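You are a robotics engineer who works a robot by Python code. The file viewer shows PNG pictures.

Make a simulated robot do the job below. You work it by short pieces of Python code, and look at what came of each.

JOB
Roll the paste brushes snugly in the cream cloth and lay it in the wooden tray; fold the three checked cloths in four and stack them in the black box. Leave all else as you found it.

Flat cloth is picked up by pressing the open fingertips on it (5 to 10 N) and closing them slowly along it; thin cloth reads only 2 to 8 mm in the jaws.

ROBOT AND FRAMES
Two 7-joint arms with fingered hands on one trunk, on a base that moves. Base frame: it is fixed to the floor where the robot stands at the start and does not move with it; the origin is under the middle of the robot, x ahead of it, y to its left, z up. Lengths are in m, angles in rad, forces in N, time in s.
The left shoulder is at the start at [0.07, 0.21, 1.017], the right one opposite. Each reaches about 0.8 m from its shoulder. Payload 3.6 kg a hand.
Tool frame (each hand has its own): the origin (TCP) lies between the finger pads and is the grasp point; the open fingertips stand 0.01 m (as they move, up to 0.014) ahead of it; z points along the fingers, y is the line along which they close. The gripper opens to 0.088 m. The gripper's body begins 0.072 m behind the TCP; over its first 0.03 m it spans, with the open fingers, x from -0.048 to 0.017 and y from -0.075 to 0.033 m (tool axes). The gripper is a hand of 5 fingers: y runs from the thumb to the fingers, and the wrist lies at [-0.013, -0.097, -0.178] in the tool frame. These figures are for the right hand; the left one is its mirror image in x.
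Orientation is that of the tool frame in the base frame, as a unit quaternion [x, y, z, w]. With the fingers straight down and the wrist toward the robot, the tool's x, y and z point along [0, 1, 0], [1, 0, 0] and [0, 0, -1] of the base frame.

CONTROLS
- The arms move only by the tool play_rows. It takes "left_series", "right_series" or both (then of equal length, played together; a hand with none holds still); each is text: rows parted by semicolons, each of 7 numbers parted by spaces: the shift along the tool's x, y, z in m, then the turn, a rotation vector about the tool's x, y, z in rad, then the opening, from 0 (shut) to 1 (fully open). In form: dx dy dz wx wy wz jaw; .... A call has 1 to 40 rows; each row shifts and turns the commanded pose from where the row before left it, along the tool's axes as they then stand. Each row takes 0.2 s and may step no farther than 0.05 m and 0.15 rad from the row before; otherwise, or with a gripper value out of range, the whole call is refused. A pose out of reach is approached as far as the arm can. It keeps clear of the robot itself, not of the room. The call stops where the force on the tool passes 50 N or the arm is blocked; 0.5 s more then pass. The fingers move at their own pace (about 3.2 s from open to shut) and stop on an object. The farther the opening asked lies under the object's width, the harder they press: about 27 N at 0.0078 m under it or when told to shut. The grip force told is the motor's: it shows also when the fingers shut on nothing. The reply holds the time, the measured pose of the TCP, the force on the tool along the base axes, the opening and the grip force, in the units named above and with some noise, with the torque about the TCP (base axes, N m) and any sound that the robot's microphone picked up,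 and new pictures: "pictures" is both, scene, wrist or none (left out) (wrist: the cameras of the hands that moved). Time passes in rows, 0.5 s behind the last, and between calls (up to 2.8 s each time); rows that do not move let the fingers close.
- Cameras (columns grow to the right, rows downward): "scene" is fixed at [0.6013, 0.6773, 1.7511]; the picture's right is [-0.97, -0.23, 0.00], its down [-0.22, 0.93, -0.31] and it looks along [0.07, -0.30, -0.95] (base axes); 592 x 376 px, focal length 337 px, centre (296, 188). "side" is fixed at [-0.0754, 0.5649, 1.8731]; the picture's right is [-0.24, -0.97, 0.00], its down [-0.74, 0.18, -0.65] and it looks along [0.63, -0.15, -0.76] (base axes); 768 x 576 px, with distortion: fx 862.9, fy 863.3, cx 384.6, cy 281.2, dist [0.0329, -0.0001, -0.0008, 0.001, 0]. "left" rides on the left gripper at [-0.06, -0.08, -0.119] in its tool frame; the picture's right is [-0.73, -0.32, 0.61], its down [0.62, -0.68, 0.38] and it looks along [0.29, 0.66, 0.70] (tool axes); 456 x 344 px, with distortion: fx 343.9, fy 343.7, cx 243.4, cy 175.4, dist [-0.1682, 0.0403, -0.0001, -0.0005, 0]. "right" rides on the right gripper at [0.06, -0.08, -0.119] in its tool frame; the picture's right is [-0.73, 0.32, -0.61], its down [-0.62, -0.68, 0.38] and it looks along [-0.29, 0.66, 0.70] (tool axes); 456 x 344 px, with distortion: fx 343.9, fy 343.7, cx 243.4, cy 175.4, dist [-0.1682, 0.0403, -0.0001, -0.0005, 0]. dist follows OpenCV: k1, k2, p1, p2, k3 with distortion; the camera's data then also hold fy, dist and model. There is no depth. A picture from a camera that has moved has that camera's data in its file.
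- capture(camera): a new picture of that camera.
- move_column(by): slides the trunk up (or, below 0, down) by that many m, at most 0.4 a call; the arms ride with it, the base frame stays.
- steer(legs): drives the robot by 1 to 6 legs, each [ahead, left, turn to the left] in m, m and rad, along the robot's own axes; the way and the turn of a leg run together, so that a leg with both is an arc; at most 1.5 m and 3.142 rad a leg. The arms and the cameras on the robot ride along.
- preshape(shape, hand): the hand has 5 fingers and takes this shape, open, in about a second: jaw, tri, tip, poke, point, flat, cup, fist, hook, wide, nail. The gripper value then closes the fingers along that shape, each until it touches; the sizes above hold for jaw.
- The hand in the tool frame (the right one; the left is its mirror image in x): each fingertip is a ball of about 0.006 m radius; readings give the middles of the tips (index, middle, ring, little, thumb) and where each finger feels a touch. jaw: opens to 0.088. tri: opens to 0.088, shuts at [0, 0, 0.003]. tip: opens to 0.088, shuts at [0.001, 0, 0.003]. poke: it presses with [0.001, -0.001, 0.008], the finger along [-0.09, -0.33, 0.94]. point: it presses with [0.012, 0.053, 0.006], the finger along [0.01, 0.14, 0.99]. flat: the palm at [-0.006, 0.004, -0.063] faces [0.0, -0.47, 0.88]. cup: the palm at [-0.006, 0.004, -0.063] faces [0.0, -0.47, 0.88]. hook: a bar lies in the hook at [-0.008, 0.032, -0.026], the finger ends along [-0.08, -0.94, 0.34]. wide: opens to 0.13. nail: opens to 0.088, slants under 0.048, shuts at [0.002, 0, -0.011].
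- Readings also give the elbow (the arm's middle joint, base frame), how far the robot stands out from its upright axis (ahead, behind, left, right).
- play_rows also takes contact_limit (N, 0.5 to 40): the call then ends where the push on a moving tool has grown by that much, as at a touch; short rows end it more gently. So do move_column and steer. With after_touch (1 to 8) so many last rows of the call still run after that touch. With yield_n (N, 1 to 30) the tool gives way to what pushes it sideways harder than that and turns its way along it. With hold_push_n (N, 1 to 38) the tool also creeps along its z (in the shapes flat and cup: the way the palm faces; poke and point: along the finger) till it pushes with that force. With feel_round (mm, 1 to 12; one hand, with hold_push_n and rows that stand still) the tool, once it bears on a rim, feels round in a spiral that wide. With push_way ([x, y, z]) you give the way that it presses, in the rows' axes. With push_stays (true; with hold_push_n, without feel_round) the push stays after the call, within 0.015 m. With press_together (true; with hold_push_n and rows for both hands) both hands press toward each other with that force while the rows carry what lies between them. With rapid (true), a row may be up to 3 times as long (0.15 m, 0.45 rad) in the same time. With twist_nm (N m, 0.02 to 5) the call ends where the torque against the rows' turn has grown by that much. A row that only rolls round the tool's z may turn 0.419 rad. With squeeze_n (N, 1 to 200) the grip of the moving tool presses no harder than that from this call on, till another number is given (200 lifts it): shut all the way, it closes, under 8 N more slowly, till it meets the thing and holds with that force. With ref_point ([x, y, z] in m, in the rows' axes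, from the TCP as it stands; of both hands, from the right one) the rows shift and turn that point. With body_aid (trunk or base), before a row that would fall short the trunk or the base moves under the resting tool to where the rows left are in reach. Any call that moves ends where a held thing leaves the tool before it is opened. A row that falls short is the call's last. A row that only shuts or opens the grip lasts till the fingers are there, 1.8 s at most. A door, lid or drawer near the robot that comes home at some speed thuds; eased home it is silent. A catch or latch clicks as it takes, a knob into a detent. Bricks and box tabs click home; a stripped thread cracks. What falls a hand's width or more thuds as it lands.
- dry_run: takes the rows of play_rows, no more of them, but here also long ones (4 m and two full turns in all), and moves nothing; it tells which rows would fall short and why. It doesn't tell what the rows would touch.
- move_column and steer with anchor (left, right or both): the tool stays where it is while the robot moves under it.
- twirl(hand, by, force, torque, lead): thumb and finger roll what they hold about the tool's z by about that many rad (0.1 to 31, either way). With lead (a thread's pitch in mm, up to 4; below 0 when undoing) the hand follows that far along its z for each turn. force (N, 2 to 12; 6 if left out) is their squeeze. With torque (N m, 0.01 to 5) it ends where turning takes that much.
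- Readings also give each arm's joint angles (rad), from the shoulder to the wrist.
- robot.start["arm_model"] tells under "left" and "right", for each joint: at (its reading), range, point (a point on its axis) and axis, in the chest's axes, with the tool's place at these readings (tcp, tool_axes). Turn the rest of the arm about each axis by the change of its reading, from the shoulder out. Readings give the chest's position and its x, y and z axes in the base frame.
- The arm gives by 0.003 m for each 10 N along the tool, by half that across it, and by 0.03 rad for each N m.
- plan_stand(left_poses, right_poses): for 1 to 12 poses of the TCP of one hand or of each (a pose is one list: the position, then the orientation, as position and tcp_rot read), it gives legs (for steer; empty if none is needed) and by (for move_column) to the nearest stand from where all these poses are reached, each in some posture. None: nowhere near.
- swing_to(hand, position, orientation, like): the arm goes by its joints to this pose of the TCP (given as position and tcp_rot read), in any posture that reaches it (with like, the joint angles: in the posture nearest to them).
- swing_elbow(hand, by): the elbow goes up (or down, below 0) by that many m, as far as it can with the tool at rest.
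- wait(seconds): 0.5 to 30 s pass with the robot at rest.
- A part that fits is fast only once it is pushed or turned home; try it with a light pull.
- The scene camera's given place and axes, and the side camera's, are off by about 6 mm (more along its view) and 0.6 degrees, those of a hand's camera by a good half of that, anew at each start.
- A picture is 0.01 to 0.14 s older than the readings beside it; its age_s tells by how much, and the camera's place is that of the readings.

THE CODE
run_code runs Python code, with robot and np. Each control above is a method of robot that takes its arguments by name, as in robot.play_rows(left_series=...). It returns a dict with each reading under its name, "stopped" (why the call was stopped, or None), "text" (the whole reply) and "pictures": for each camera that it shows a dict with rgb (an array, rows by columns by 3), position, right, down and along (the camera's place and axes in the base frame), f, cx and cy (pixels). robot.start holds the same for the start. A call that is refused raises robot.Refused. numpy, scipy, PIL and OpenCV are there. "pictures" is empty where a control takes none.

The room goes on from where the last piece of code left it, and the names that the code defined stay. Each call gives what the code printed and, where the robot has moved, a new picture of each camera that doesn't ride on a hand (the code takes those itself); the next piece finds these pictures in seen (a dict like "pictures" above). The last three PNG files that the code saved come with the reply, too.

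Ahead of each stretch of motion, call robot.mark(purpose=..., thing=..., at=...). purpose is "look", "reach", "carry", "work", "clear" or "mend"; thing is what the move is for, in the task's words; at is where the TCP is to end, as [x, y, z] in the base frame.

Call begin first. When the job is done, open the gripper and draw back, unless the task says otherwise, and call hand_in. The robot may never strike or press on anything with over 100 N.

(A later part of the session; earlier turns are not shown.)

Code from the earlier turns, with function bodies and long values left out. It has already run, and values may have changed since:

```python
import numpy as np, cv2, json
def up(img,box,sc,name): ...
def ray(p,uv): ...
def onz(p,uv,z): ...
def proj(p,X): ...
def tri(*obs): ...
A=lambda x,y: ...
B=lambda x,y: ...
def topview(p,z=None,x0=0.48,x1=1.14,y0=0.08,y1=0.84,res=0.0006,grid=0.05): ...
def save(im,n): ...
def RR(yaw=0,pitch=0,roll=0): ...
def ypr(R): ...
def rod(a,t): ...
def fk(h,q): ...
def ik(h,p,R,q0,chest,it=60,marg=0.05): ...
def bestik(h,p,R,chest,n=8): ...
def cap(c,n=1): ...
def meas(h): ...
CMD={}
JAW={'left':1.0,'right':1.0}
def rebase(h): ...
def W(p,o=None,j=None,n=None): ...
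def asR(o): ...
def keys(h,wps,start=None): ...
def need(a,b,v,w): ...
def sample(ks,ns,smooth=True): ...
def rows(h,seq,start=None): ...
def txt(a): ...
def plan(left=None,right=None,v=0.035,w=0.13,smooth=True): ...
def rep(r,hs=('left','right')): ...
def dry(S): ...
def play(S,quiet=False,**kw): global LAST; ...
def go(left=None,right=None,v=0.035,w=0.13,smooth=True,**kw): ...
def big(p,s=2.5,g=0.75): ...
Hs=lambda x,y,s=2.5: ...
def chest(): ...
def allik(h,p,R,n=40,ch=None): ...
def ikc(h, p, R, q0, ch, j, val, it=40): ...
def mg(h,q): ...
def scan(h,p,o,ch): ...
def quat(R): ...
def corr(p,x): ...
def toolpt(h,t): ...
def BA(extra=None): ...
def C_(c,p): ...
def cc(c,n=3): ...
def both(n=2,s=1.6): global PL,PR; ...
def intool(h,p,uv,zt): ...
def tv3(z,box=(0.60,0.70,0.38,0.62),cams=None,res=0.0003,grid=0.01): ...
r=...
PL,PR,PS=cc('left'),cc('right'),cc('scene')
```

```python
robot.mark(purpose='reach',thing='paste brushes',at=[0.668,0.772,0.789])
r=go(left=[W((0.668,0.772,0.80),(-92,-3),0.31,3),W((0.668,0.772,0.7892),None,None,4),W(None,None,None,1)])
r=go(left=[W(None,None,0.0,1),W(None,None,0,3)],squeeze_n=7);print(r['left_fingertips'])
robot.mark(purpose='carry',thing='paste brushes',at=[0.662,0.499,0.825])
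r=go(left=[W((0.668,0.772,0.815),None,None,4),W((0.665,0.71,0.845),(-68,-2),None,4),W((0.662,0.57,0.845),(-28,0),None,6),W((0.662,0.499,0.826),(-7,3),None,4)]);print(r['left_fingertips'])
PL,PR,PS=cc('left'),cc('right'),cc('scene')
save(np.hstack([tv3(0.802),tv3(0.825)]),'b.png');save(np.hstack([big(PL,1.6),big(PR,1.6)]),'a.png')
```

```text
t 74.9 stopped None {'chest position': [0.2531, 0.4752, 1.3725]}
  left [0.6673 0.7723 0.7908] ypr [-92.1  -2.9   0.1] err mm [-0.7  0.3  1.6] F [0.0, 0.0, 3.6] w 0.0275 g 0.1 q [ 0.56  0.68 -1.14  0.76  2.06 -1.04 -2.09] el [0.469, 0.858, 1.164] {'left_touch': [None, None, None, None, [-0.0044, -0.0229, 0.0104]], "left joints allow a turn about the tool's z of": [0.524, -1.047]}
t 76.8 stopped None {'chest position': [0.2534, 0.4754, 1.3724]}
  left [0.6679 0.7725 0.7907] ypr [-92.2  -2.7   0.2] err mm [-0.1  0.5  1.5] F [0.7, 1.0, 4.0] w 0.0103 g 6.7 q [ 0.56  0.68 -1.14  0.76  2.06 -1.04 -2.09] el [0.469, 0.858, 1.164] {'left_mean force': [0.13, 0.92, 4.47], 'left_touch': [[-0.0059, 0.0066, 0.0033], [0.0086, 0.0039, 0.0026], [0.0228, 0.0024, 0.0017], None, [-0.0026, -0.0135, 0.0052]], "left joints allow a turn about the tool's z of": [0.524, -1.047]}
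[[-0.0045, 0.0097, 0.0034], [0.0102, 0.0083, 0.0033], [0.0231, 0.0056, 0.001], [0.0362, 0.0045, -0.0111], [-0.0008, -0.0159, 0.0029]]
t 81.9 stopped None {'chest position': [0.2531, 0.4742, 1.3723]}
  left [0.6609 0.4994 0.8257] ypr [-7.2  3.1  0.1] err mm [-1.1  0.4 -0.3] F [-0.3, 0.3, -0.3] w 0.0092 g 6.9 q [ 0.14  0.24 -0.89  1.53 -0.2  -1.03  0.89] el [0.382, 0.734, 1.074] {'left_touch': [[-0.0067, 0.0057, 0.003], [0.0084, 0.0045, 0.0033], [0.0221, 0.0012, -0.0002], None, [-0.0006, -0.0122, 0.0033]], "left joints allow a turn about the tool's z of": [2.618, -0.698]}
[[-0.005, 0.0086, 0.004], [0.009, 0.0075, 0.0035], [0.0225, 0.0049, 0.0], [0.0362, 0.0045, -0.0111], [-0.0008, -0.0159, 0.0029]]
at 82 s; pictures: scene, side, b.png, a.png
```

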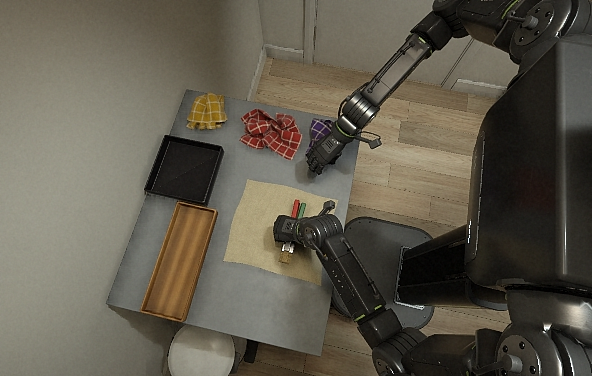

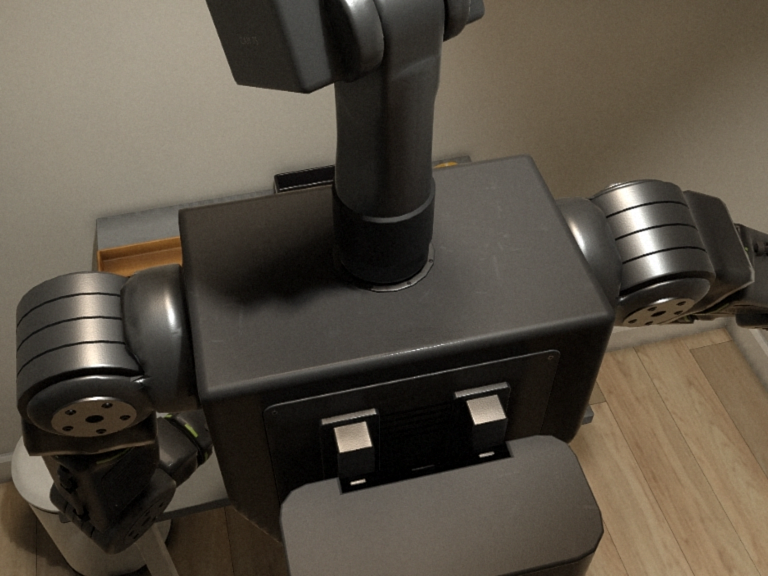

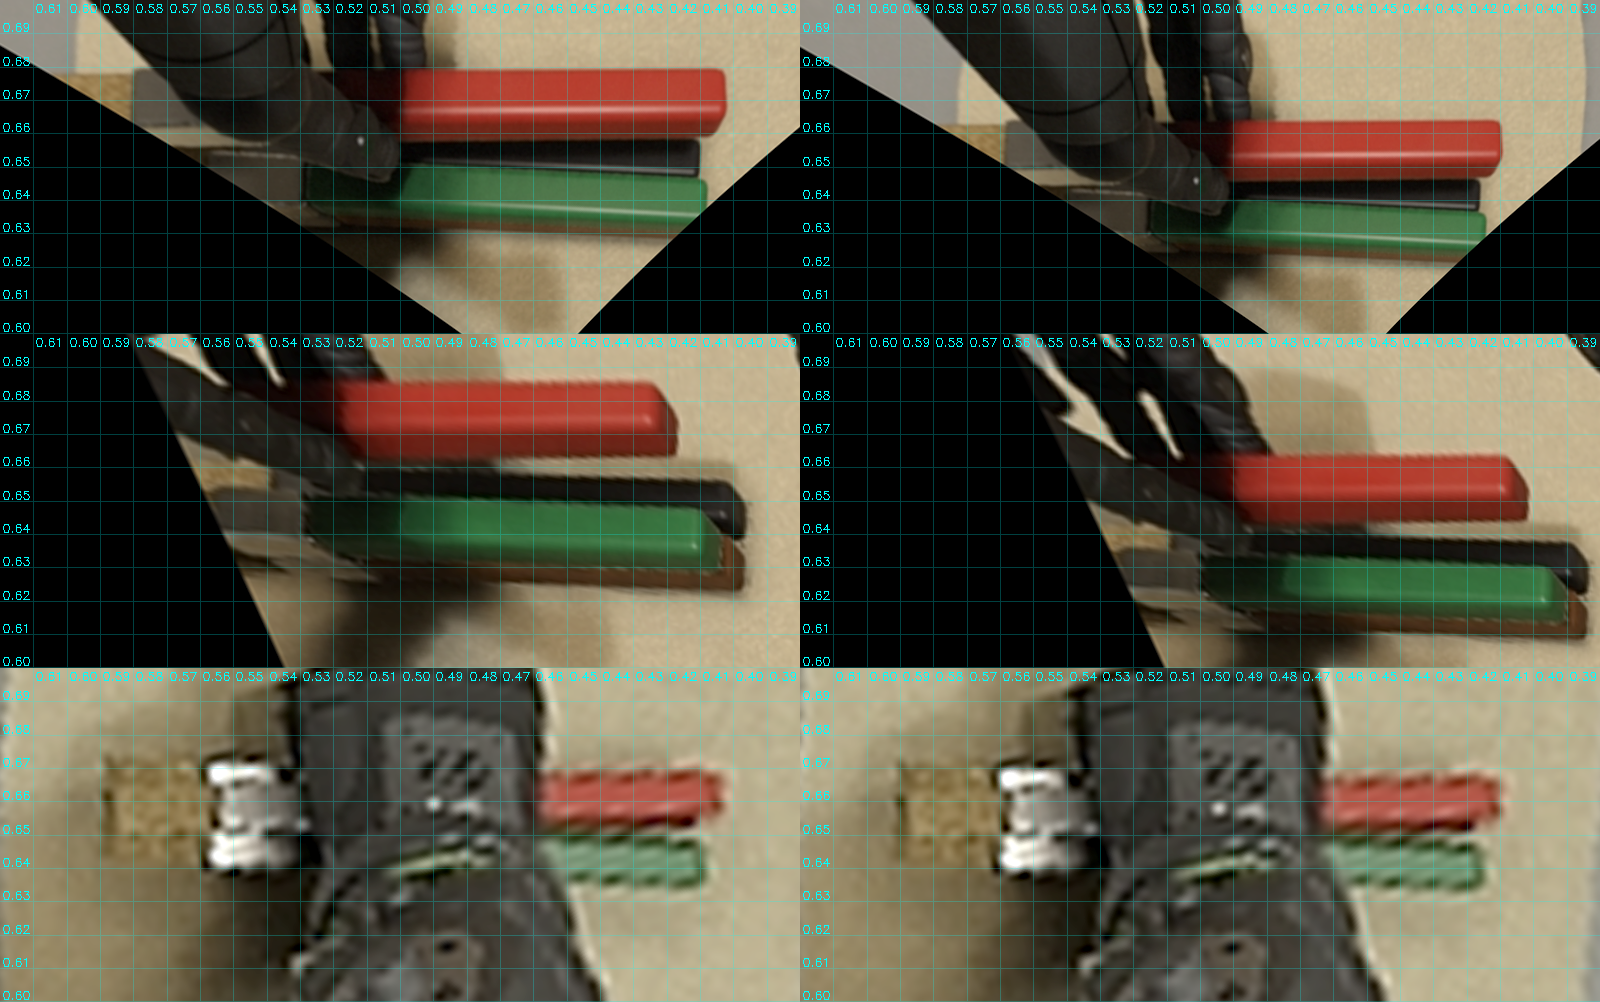

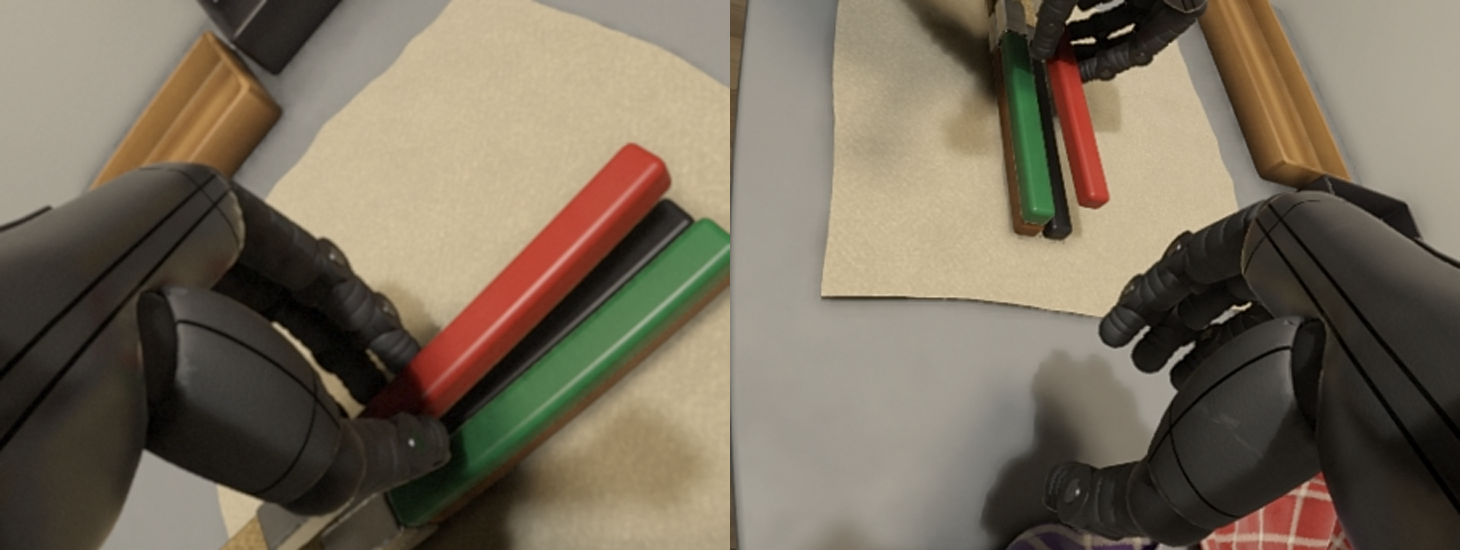

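```python
robot.mark(purpose='carry',thing='paste brushes',at=[0.665,0.499,0.813])
r=go(left=[W((0.6652,0.499,0.8132),(-9,3),None,4),W(None,None,None,1)])
JAW['left']=0.2
r=go(left=[W(None,None,0.23,1),W(None,None,0.23,1)])
robot.mark(purpose='reach',thing='cream cloth',at=[0.56,0.59,0.83])
S=plan(left=[W((0.665,0.50,0.84),None,None,2),W((0.61,0.57,0.85),(-8,0),0.4,4),W((0.565,0.592,0.83),(-6,0),0.5,3)],
       right=[W((0.59,0.325,0.865),(40,0),0.5,2),W((0.57,0.385,0.845),(16,0),0.5,4),W((0.565,0.402,0.83),(6,0),0.5,3)])
dry(S);r=play(S)
PL,PR,PS=cc('left'),cc('right'),cc('scene')
save(np.hstack([tv3(0.802,(0.52,0.70,0.35,0.65),res=0.0004),tv3(0.783,(0.52,0.70,0.35,0.65),res=0.0004)]),'b.png');save(np.hstack([big(PL,1.6),big(PR,1.6)]),'a.png')
```

```text
t 83.1 stopped None {'chest position': [0.2525, 0.4741, 1.3724]}
  left [0.6649 0.4997 0.8144] ypr [-8.8  3.1  0.2] err mm [-0.3  0.7  1.2] F [0.4, -0.3, 4.2] w 0.0092 g 7.0 q [ 0.16  0.23 -0.9   1.48 -0.18 -0.97  0.87] el [0.387, 0.732, 1.075] {'left_touch': [[-0.0056, 0.0058, 0.003], [0.0072, 0.0042, 0.0025], [0.0226, 0.0012, -0.0004], None, [-0.0006, -0.0137, 0.0051]], "left joints allow a turn about the tool's z of": [2.269, -0.873]}
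t 84.9 stopped None {'chest position': [0.2528, 0.474, 1.3723]}
  left [0.6647 0.4998 0.8136] ypr [-8.8  3.2  0.2] err mm [-0.5  0.8  0.4] F [0.0, -0.8, 2.9] w 0.0214 g 0.1 q [ 0.16  0.23 -0.9   1.47 -0.18 -0.97  0.87] el [0.387, 0.732, 1.075] {'left_mean force': [0.23, -0.48, 3.51], 'left_touch': [None, None, None, None, [-0.0041, -0.025, 0.0102]], "left joints allow a turn about the tool's z of": [2.269, -0.873]}
dry: every row is in reach
left fingertips at the last pose, as now bent (base frame): [[0.579, 0.586, 0.826], [0.579, 0.6, 0.826], [0.578, 0.614, 0.829], [0.579, 0.627, 0.841], [0.542, 0.594, 0.828]]
right fingertips at the last pose, as now bent (base frame): [[0.589, 0.41, 0.826], [0.592, 0.396, 0.827], [0.593, 0.382, 0.829], [0.595, 0.369, 0.84], [0.539, 0.399, 0.828]]
t 88.5 stopped None {'chest position': [0.2519, 0.4756, 1.3716]}
  left [0.5645 0.5932 0.8298] ypr [-6.3 -0.3  0. ] err mm [-0.5  1.2 -0.2] F [0.2, -0.3, 0.6] w 0.0426 g 0.1 q [-0.19  0.55 -0.83  1.89 -0.35 -0.93  1.03] el [0.29, 0.829, 1.101] {"left joints allow a turn about the tool's z of": [1.396, -1.047]}
  right [0.5649 0.4026 0.8299] ypr [5.9 0.2 0.1] err mm [-0.1  0.6 -0.1] F [0.3, 0.3, 0.1] w 0.0422 g 0.0 q [-0.18  0.4  -0.83  1.84 -0.4  -0.99  0.97] el [0.285, 0.165, 1.082] {"right joints allow a turn about the tool's z of": [1.047, -1.396]}
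at 89 s; pictures: scene, side, b.png, a.png
```

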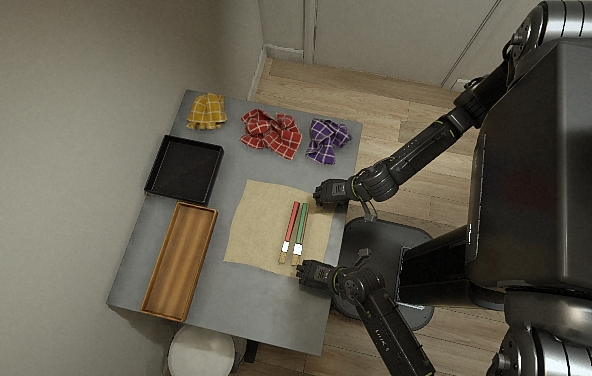

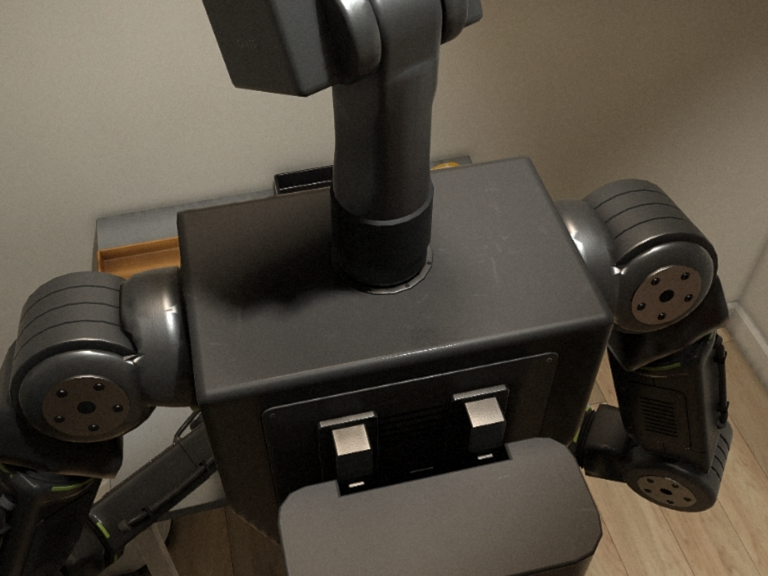

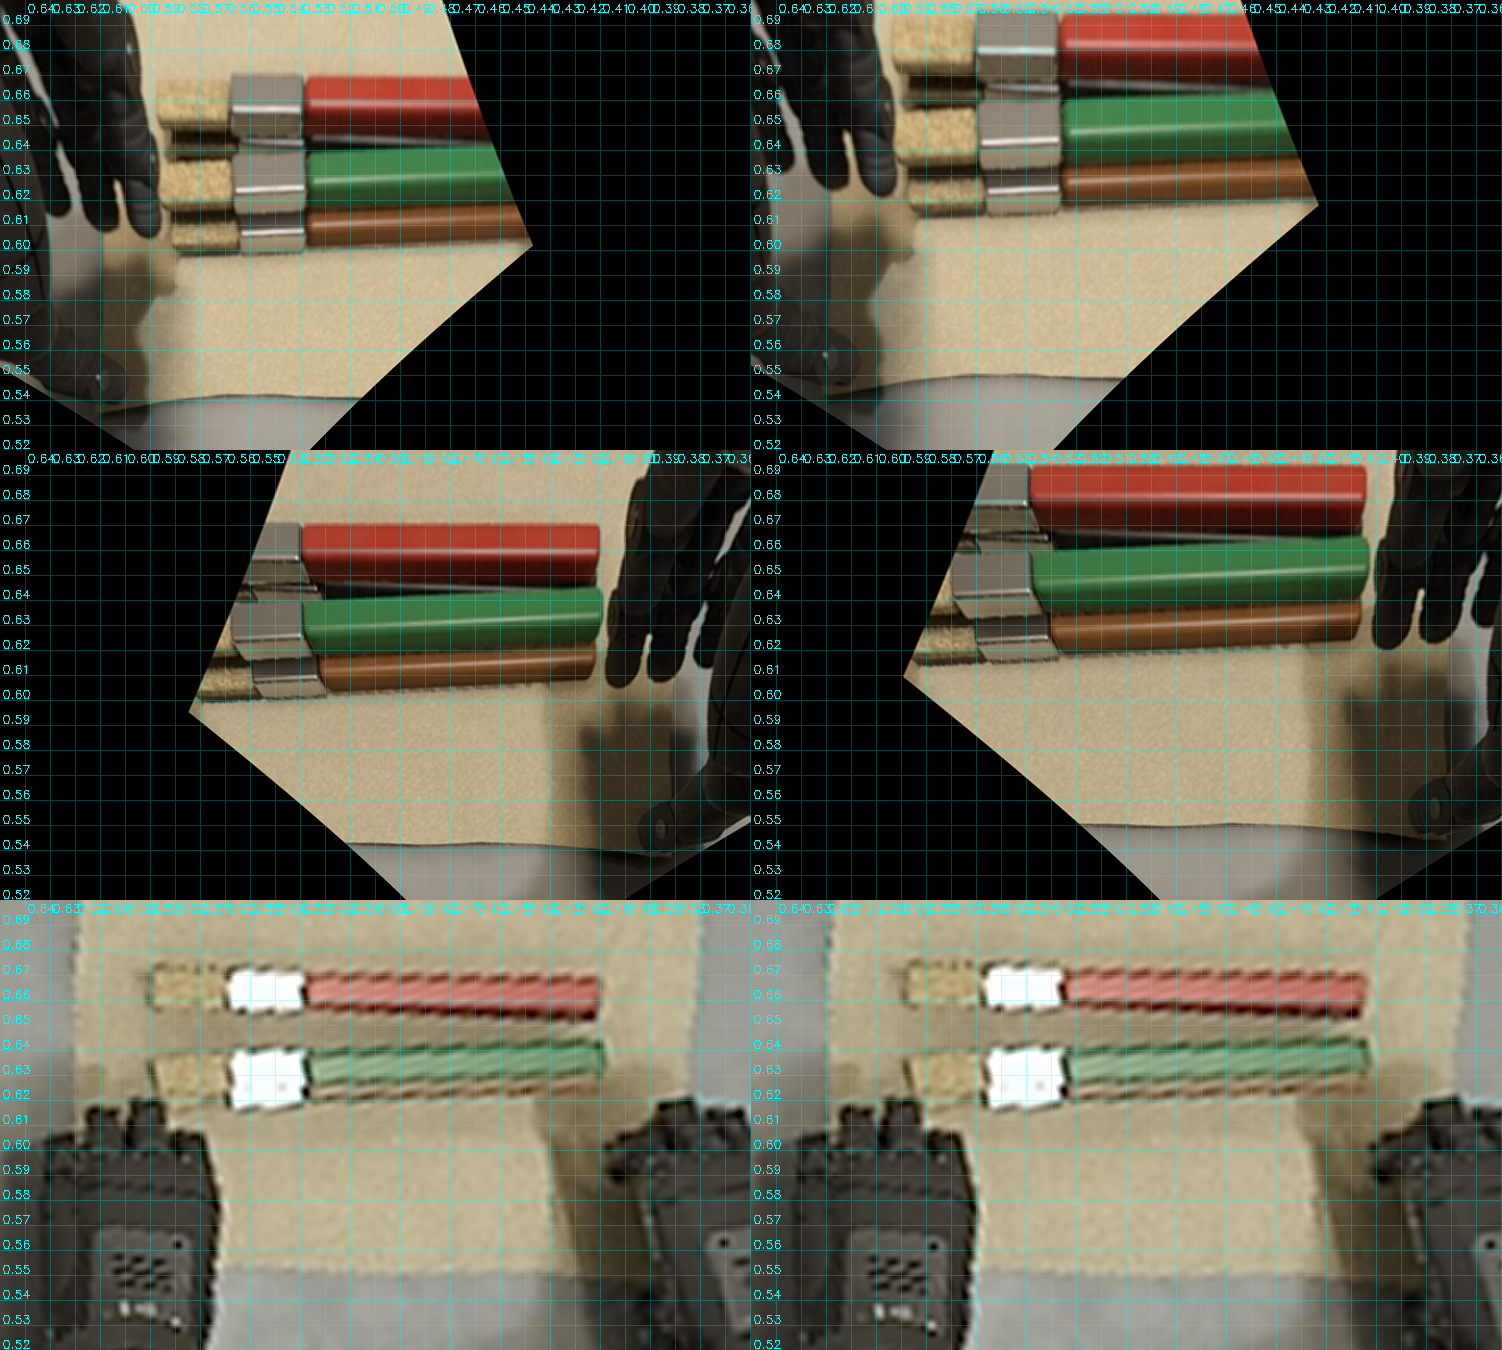

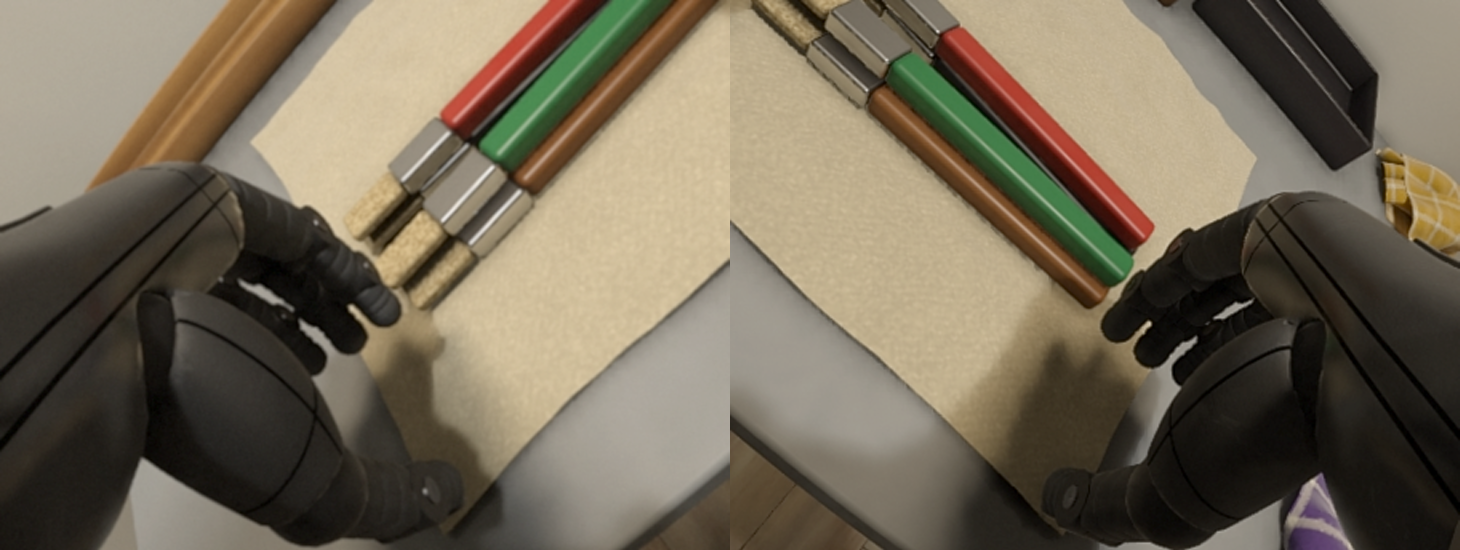

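```python
robot.mark(purpose='mend',thing='paste brushes',at=[0.647,0.505,0.797])
S=plan(left=[W((0.61,0.545,0.845),(-3,0),0.75,4),W((0.646,0.505,0.83),(-2,0),0.82,3),W((0.646,0.505,0.7965),None,0.82,4),W(None,None,None,1)],
       right=[W((0.565,0.345,0.845),(20,0),0.45,4),W((0.565,0.33,0.845),(25,0),0.45,3),W(None,None,None,4),W(None,None,None,1)])
r=play(S)
r=go(left=[W(None,None,0.33,9),W(None,None,0.33,1)],squeeze_n=6)
PL,PR,PS=cc('left'),cc('right'),cc('scene')
save(tv3(0.804),'b.png');save(np.hstack([big(PL,1.6),big(PR,1.6)]),'a.png')
```

```text
t 92.2 stopped None {'chest position': [0.2524, 0.4743, 1.3718]}
  left [0.6457 0.5048 0.7963] ypr [-2.3  0.2  0.2] err mm [-0.3 -0.2 -0.2] F [0.1, 0.0, 0.2] w 0.0731 g 0.0 q [ 0.05  0.19 -0.86  1.45 -0.39 -0.94  1.03] el [0.358, 0.723, 1.068] {"left joints allow a turn about the tool's z of": [1.222, -0.698]}
  right [0.5653 0.3304 0.8449] ypr [24.9  0.   0. ] err mm [ 0.3  0.4 -0.1] F [0.6, 0.6, -0.5] w 0.0397 g 0.0 q [-0.11  0.76 -0.87  1.95 -0.06 -0.74  0.74] el [0.311, 0.069, 1.134] {"right joints allow a turn about the tool's z of": [1.396, -0.873]}
t 97.4 stopped None {'chest position': [0.2524, 0.4743, 1.3718]}
  left [0.6453 0.5057 0.7964] ypr [-2.3  0.2  0.1] err mm [-0.7  0.7 -0.1] F [0.0, -0.5, 0.2] w 0.0279 g 0.1 q [ 0.05  0.2  -0.86  1.46 -0.39 -0.94  1.03] el [0.357, 0.723, 1.068] {'left_mean force': [0.24, 0.02, 0.12], 'left_touch': [[-0.0064, 0.0157, 0.0041], [0.0085, 0.015, 0.0027], None, None, [0.0, -0.0165, 0.0027]], "left joints allow a turn about the tool's z of": [1.222, -0.698]}
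at 97 s; pictures: scene, side, b.png, a.png
```

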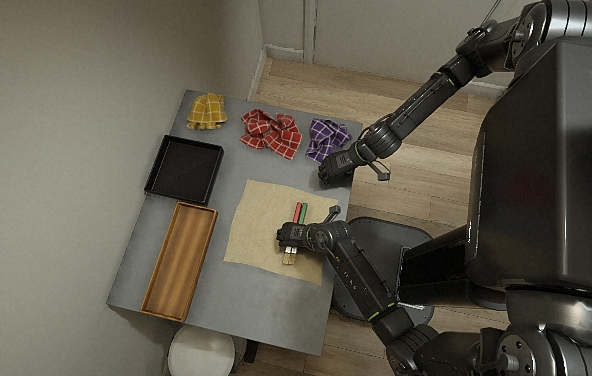

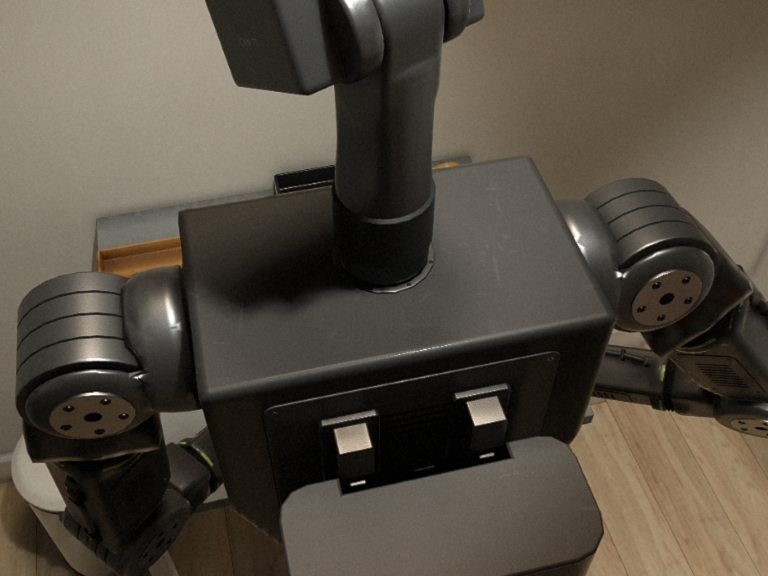

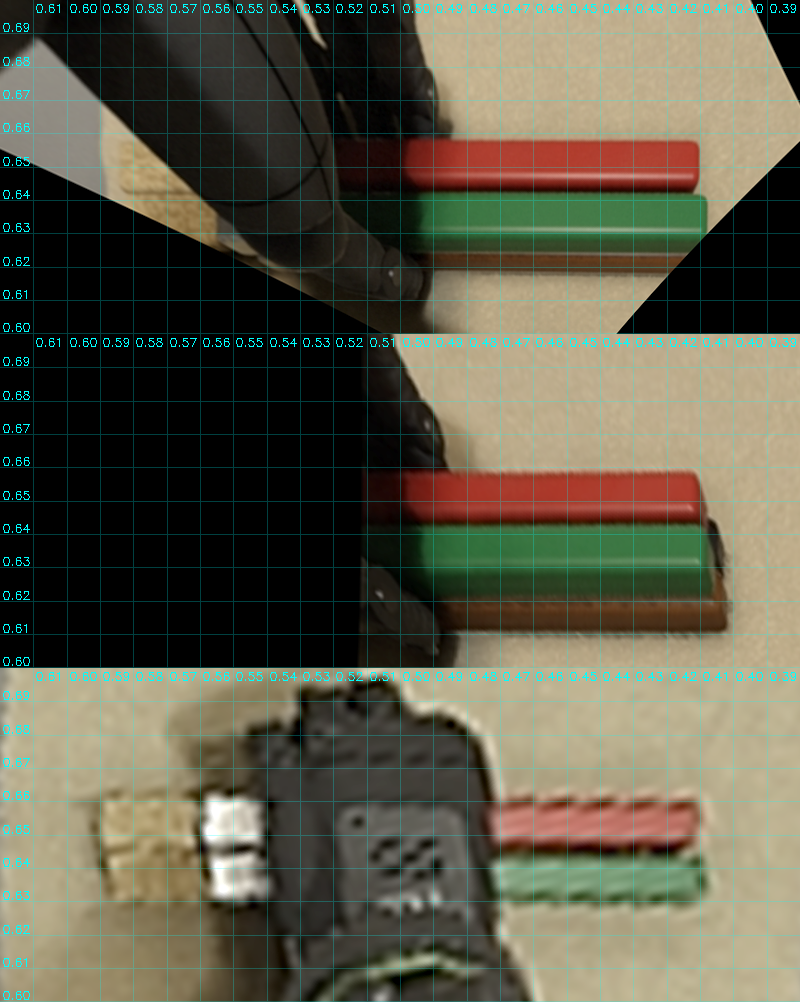

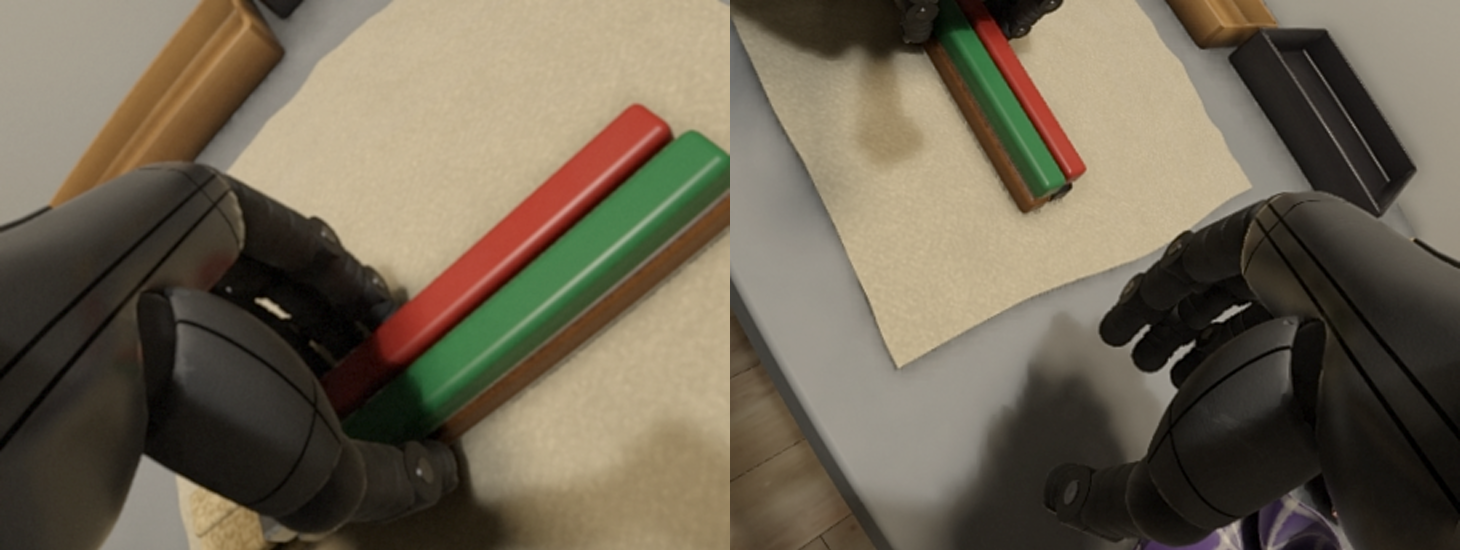

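```python
robot.mark(purpose='reach',thing='cream cloth',at=[0.572,0.589,0.793])
S=plan(left=[W(None,None,0.44,2),W((0.646,0.507,0.83),None,0.44,3),W((0.585,0.58,0.825),(-4,0),0.34,4),W((0.572,0.589,0.795),None,0.34,4)],
       right=[W(None,None,None,2),W((0.566,0.34,0.843),(22,0),0.4,3),W((0.569,0.395,0.825),(6,0),0.34,4),W((0.570,0.405,0.795),(4,0),0.34,4)])
r=play(S)
r=go(left=[W(None,None,None,4)],right=[W(None,None,None,4)],hold_push_n=6,squeeze_n=20)
both()
```

```text
t 102.0 stopped None {'chest position': [0.2519, 0.4756, 1.3723]}
  left [0.5716 0.5898 0.7942] ypr [-4.2 -0.2  0.1] err mm [-0.4  0.8 -0.8] F [0.1, 0.0, 0.2] w 0.0298 g 0.1 q [-0.18  0.47 -0.82  1.72 -0.41 -0.85  1.08] el [0.293, 0.806, 1.09] {"left joints allow a turn about the tool's z of": [1.571, -1.222]}
  right [0.5697 0.4053 0.7946] ypr [4.3 0.1 0.1] err mm [-0.3  0.3 -0.4] F [0.6, 0.9, -0.2] w 0.0309 g 0.0 q [-0.18  0.33 -0.81  1.67 -0.46 -0.89  1.02] el [0.287, 0.185, 1.077] {"right joints allow a turn about the tool's z of": [0.873, -1.396]}
t 103.2 stopped None {'chest position': [0.2502, 0.4754, 1.3726]}
  left [0.5713 0.589  0.79  ] ypr [-4.2 -0.2  0. ] err mm [-0.7  0.  -5. ] F [-0.5, 0.5, 8.5] w 0.0304 g 0.0 q [-0.17  0.46 -0.82  1.69 -0.41 -0.84  1.09] el [0.294, 0.803, 1.089] {'left_mean force': [-0.16, 0.06, 2.58], 'left_touch': [None, None, None, None, [-0.0029, -0.0249, 0.0101]], "left joints allow a turn about the tool's z of": [1.571, -1.222]}
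  right [0.5699 0.4054 0.7901] ypr [ 4.3 -0.3  0.1] err mm [-0.1  0.4 -4.9] F [1.4, -0.3, 7.7] w 0.0311 g 0.1 q [-0.18  0.32 -0.81  1.64 -0.48 -0.87  1.03] el [0.287, 0.188, 1.076] {'right_mean force': [0.87, 0.18, 1.87], 'right_touch': [[0.0081, 0.0222, 0.0103], None, None, None, None], "right joints allow a turn about the tool's z of": [0.873, -1.571]}
at 103 s; pictures: scene, side, a.png
```

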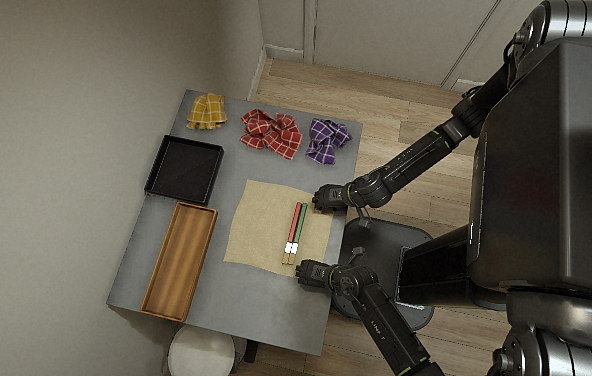

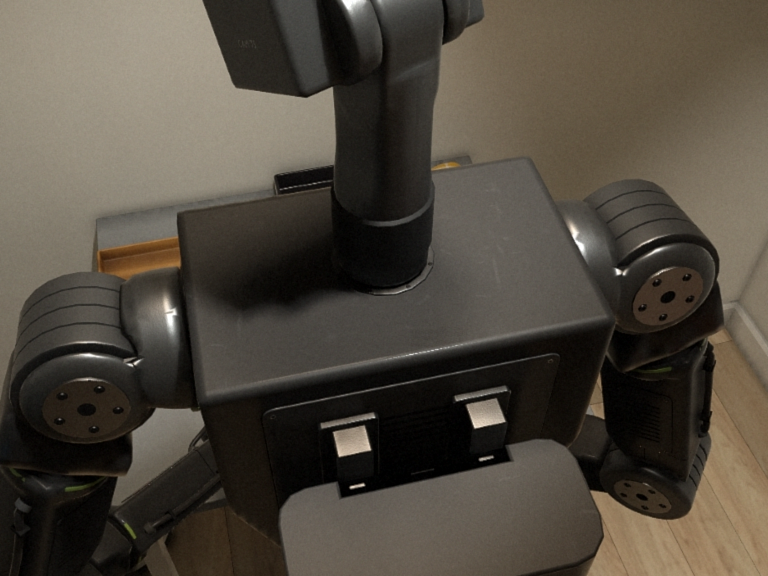

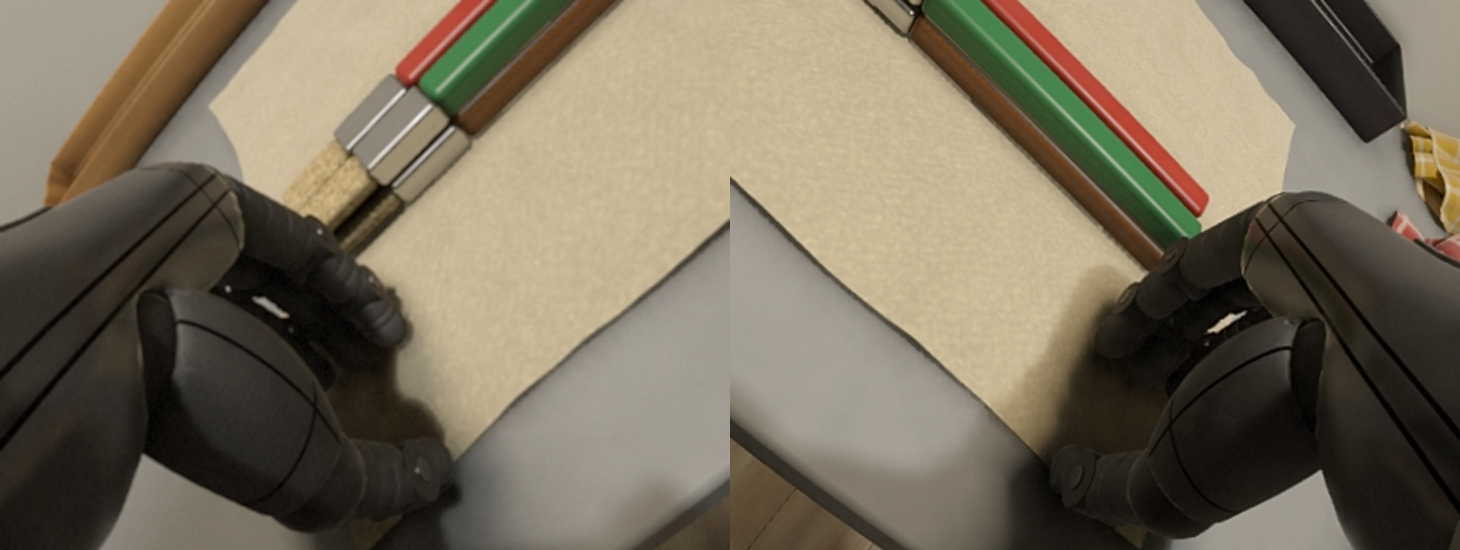

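```python
robot.mark(purpose='work',thing='cream cloth',at=[0.581,0.589,0.790])
def rel(h,d): return CMD[h][0]+np.array(d)
r=go(left=[W(rel('left',(0.009,-0.0006,0)),None,0.0,8),W(None,None,0,2)],right=[W(rel('right',(0.009,0.0006,0)),None,0.0,8),W(None,None,0,2)],hold_push_n=6,smooth=False)
print(r['left_fingertips'],r['right_fingertips'])
both()
```

```text
t 105.7 stopped stopped in row 10 (left hand): the held thing left the tool; the commanded pose is now the measured one {'chest position': [0.2514, 0.4756, 1.3722], 'stopped in row 10 (left hand)': 'the held thing left the tool; the commanded pose is now the measured one'}
  left [0.5804 0.5888 0.7899] ypr [-4.1 -0.4  0.1] err mm [ 0.1  0.4 -0.1] F [0.0, 1.3, 5.9] w 0.0 g 0.2 q [-0.15  0.46 -0.81  1.68 -0.4  -0.83  1.08] el [0.299, 0.801, 1.088] {'left_mean force': [-1.1, -0.71, 4.14], "left joints allow a turn about the tool's z of": [1.571, -1.222]}
  right [0.5786 0.4062 0.7905] ypr [ 4.3 -0.2  0.3] err mm [-0.3  0.2  0.4] F [0.5, -0.3, 1.2] w 0.0032 g 20.3 q [-0.16  0.32 -0.81  1.63 -0.46 -0.87  1.02] el [0.293, 0.189, 1.075] {'right_mean force': [-1.66, 0.09, 7.38], "right joints allow a turn about the tool's z of": [0.873, -1.571]}
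[[-0.0046, 0.0054, 0.0027], [0.0085, 0.0032, 0.0028], [0.0221, -0.0002, 0.0], [0.0357, 0.0007, -0.01], [0.0006, -0.0027, 0.0026]] [[0.0082, 0.0098, 0.0044], [-0.0092, 0.0042, 0.001], [-0.0236, 0.0026, 0.0009], [-0.0355, 0.0049, -0.0103], [0.0017, 0.0001, -0.0013]]
at 107 s; pictures: scene, side, a.png
```

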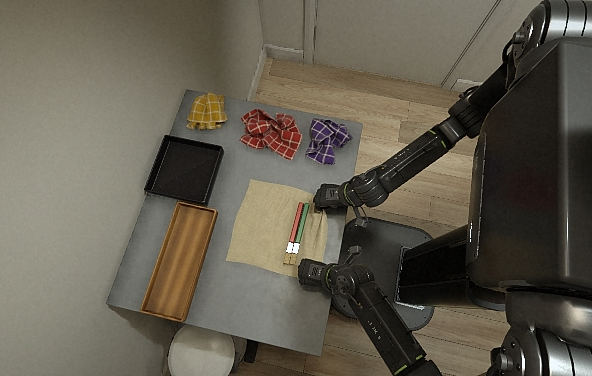

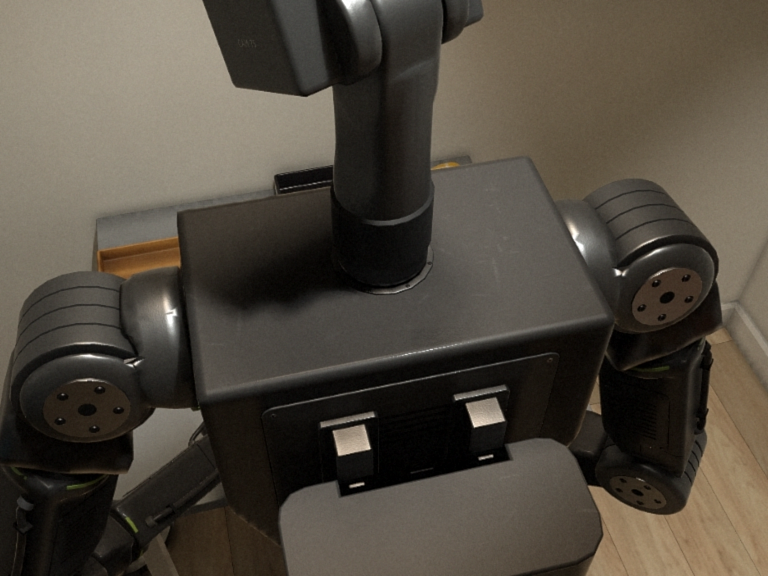

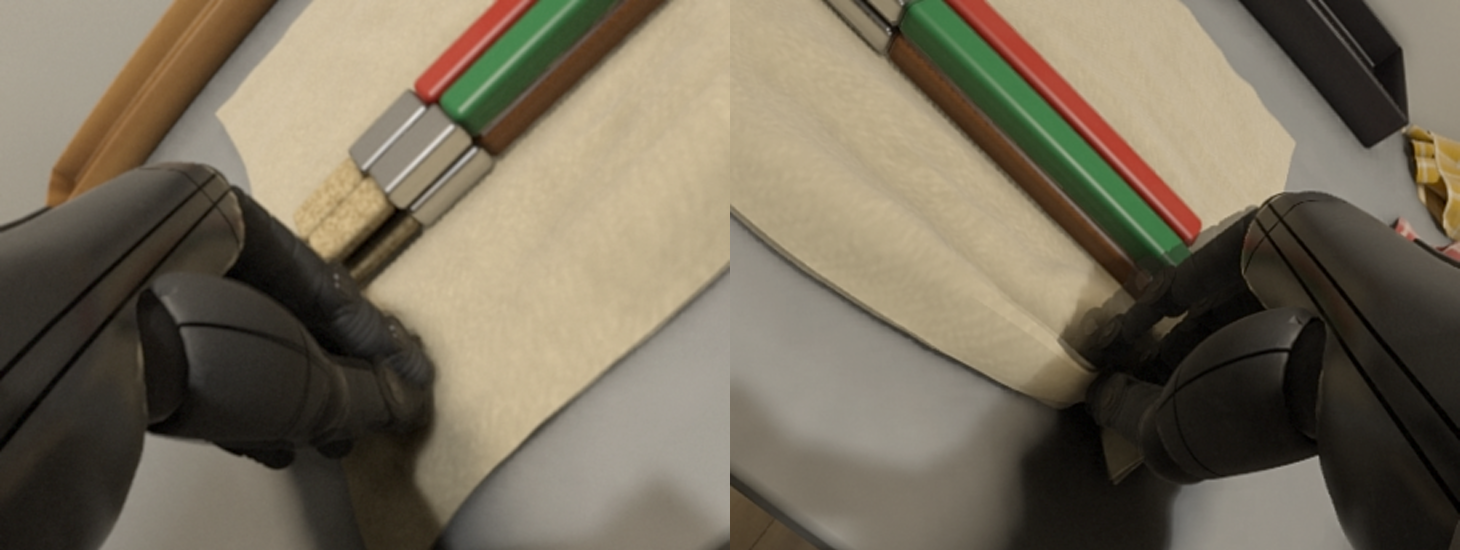

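```python
PL,PR,PS=cc('left',2),cc('right',2),cc('scene',2)
save(big(PL),'a.png');save(big(PR),'c.png');save(tv3(0.783,(0.51,0.68,0.35,0.65),res=0.0004),'b.png')
```

```text
at 111 s; pictures: a.png, c.png, b.png
```

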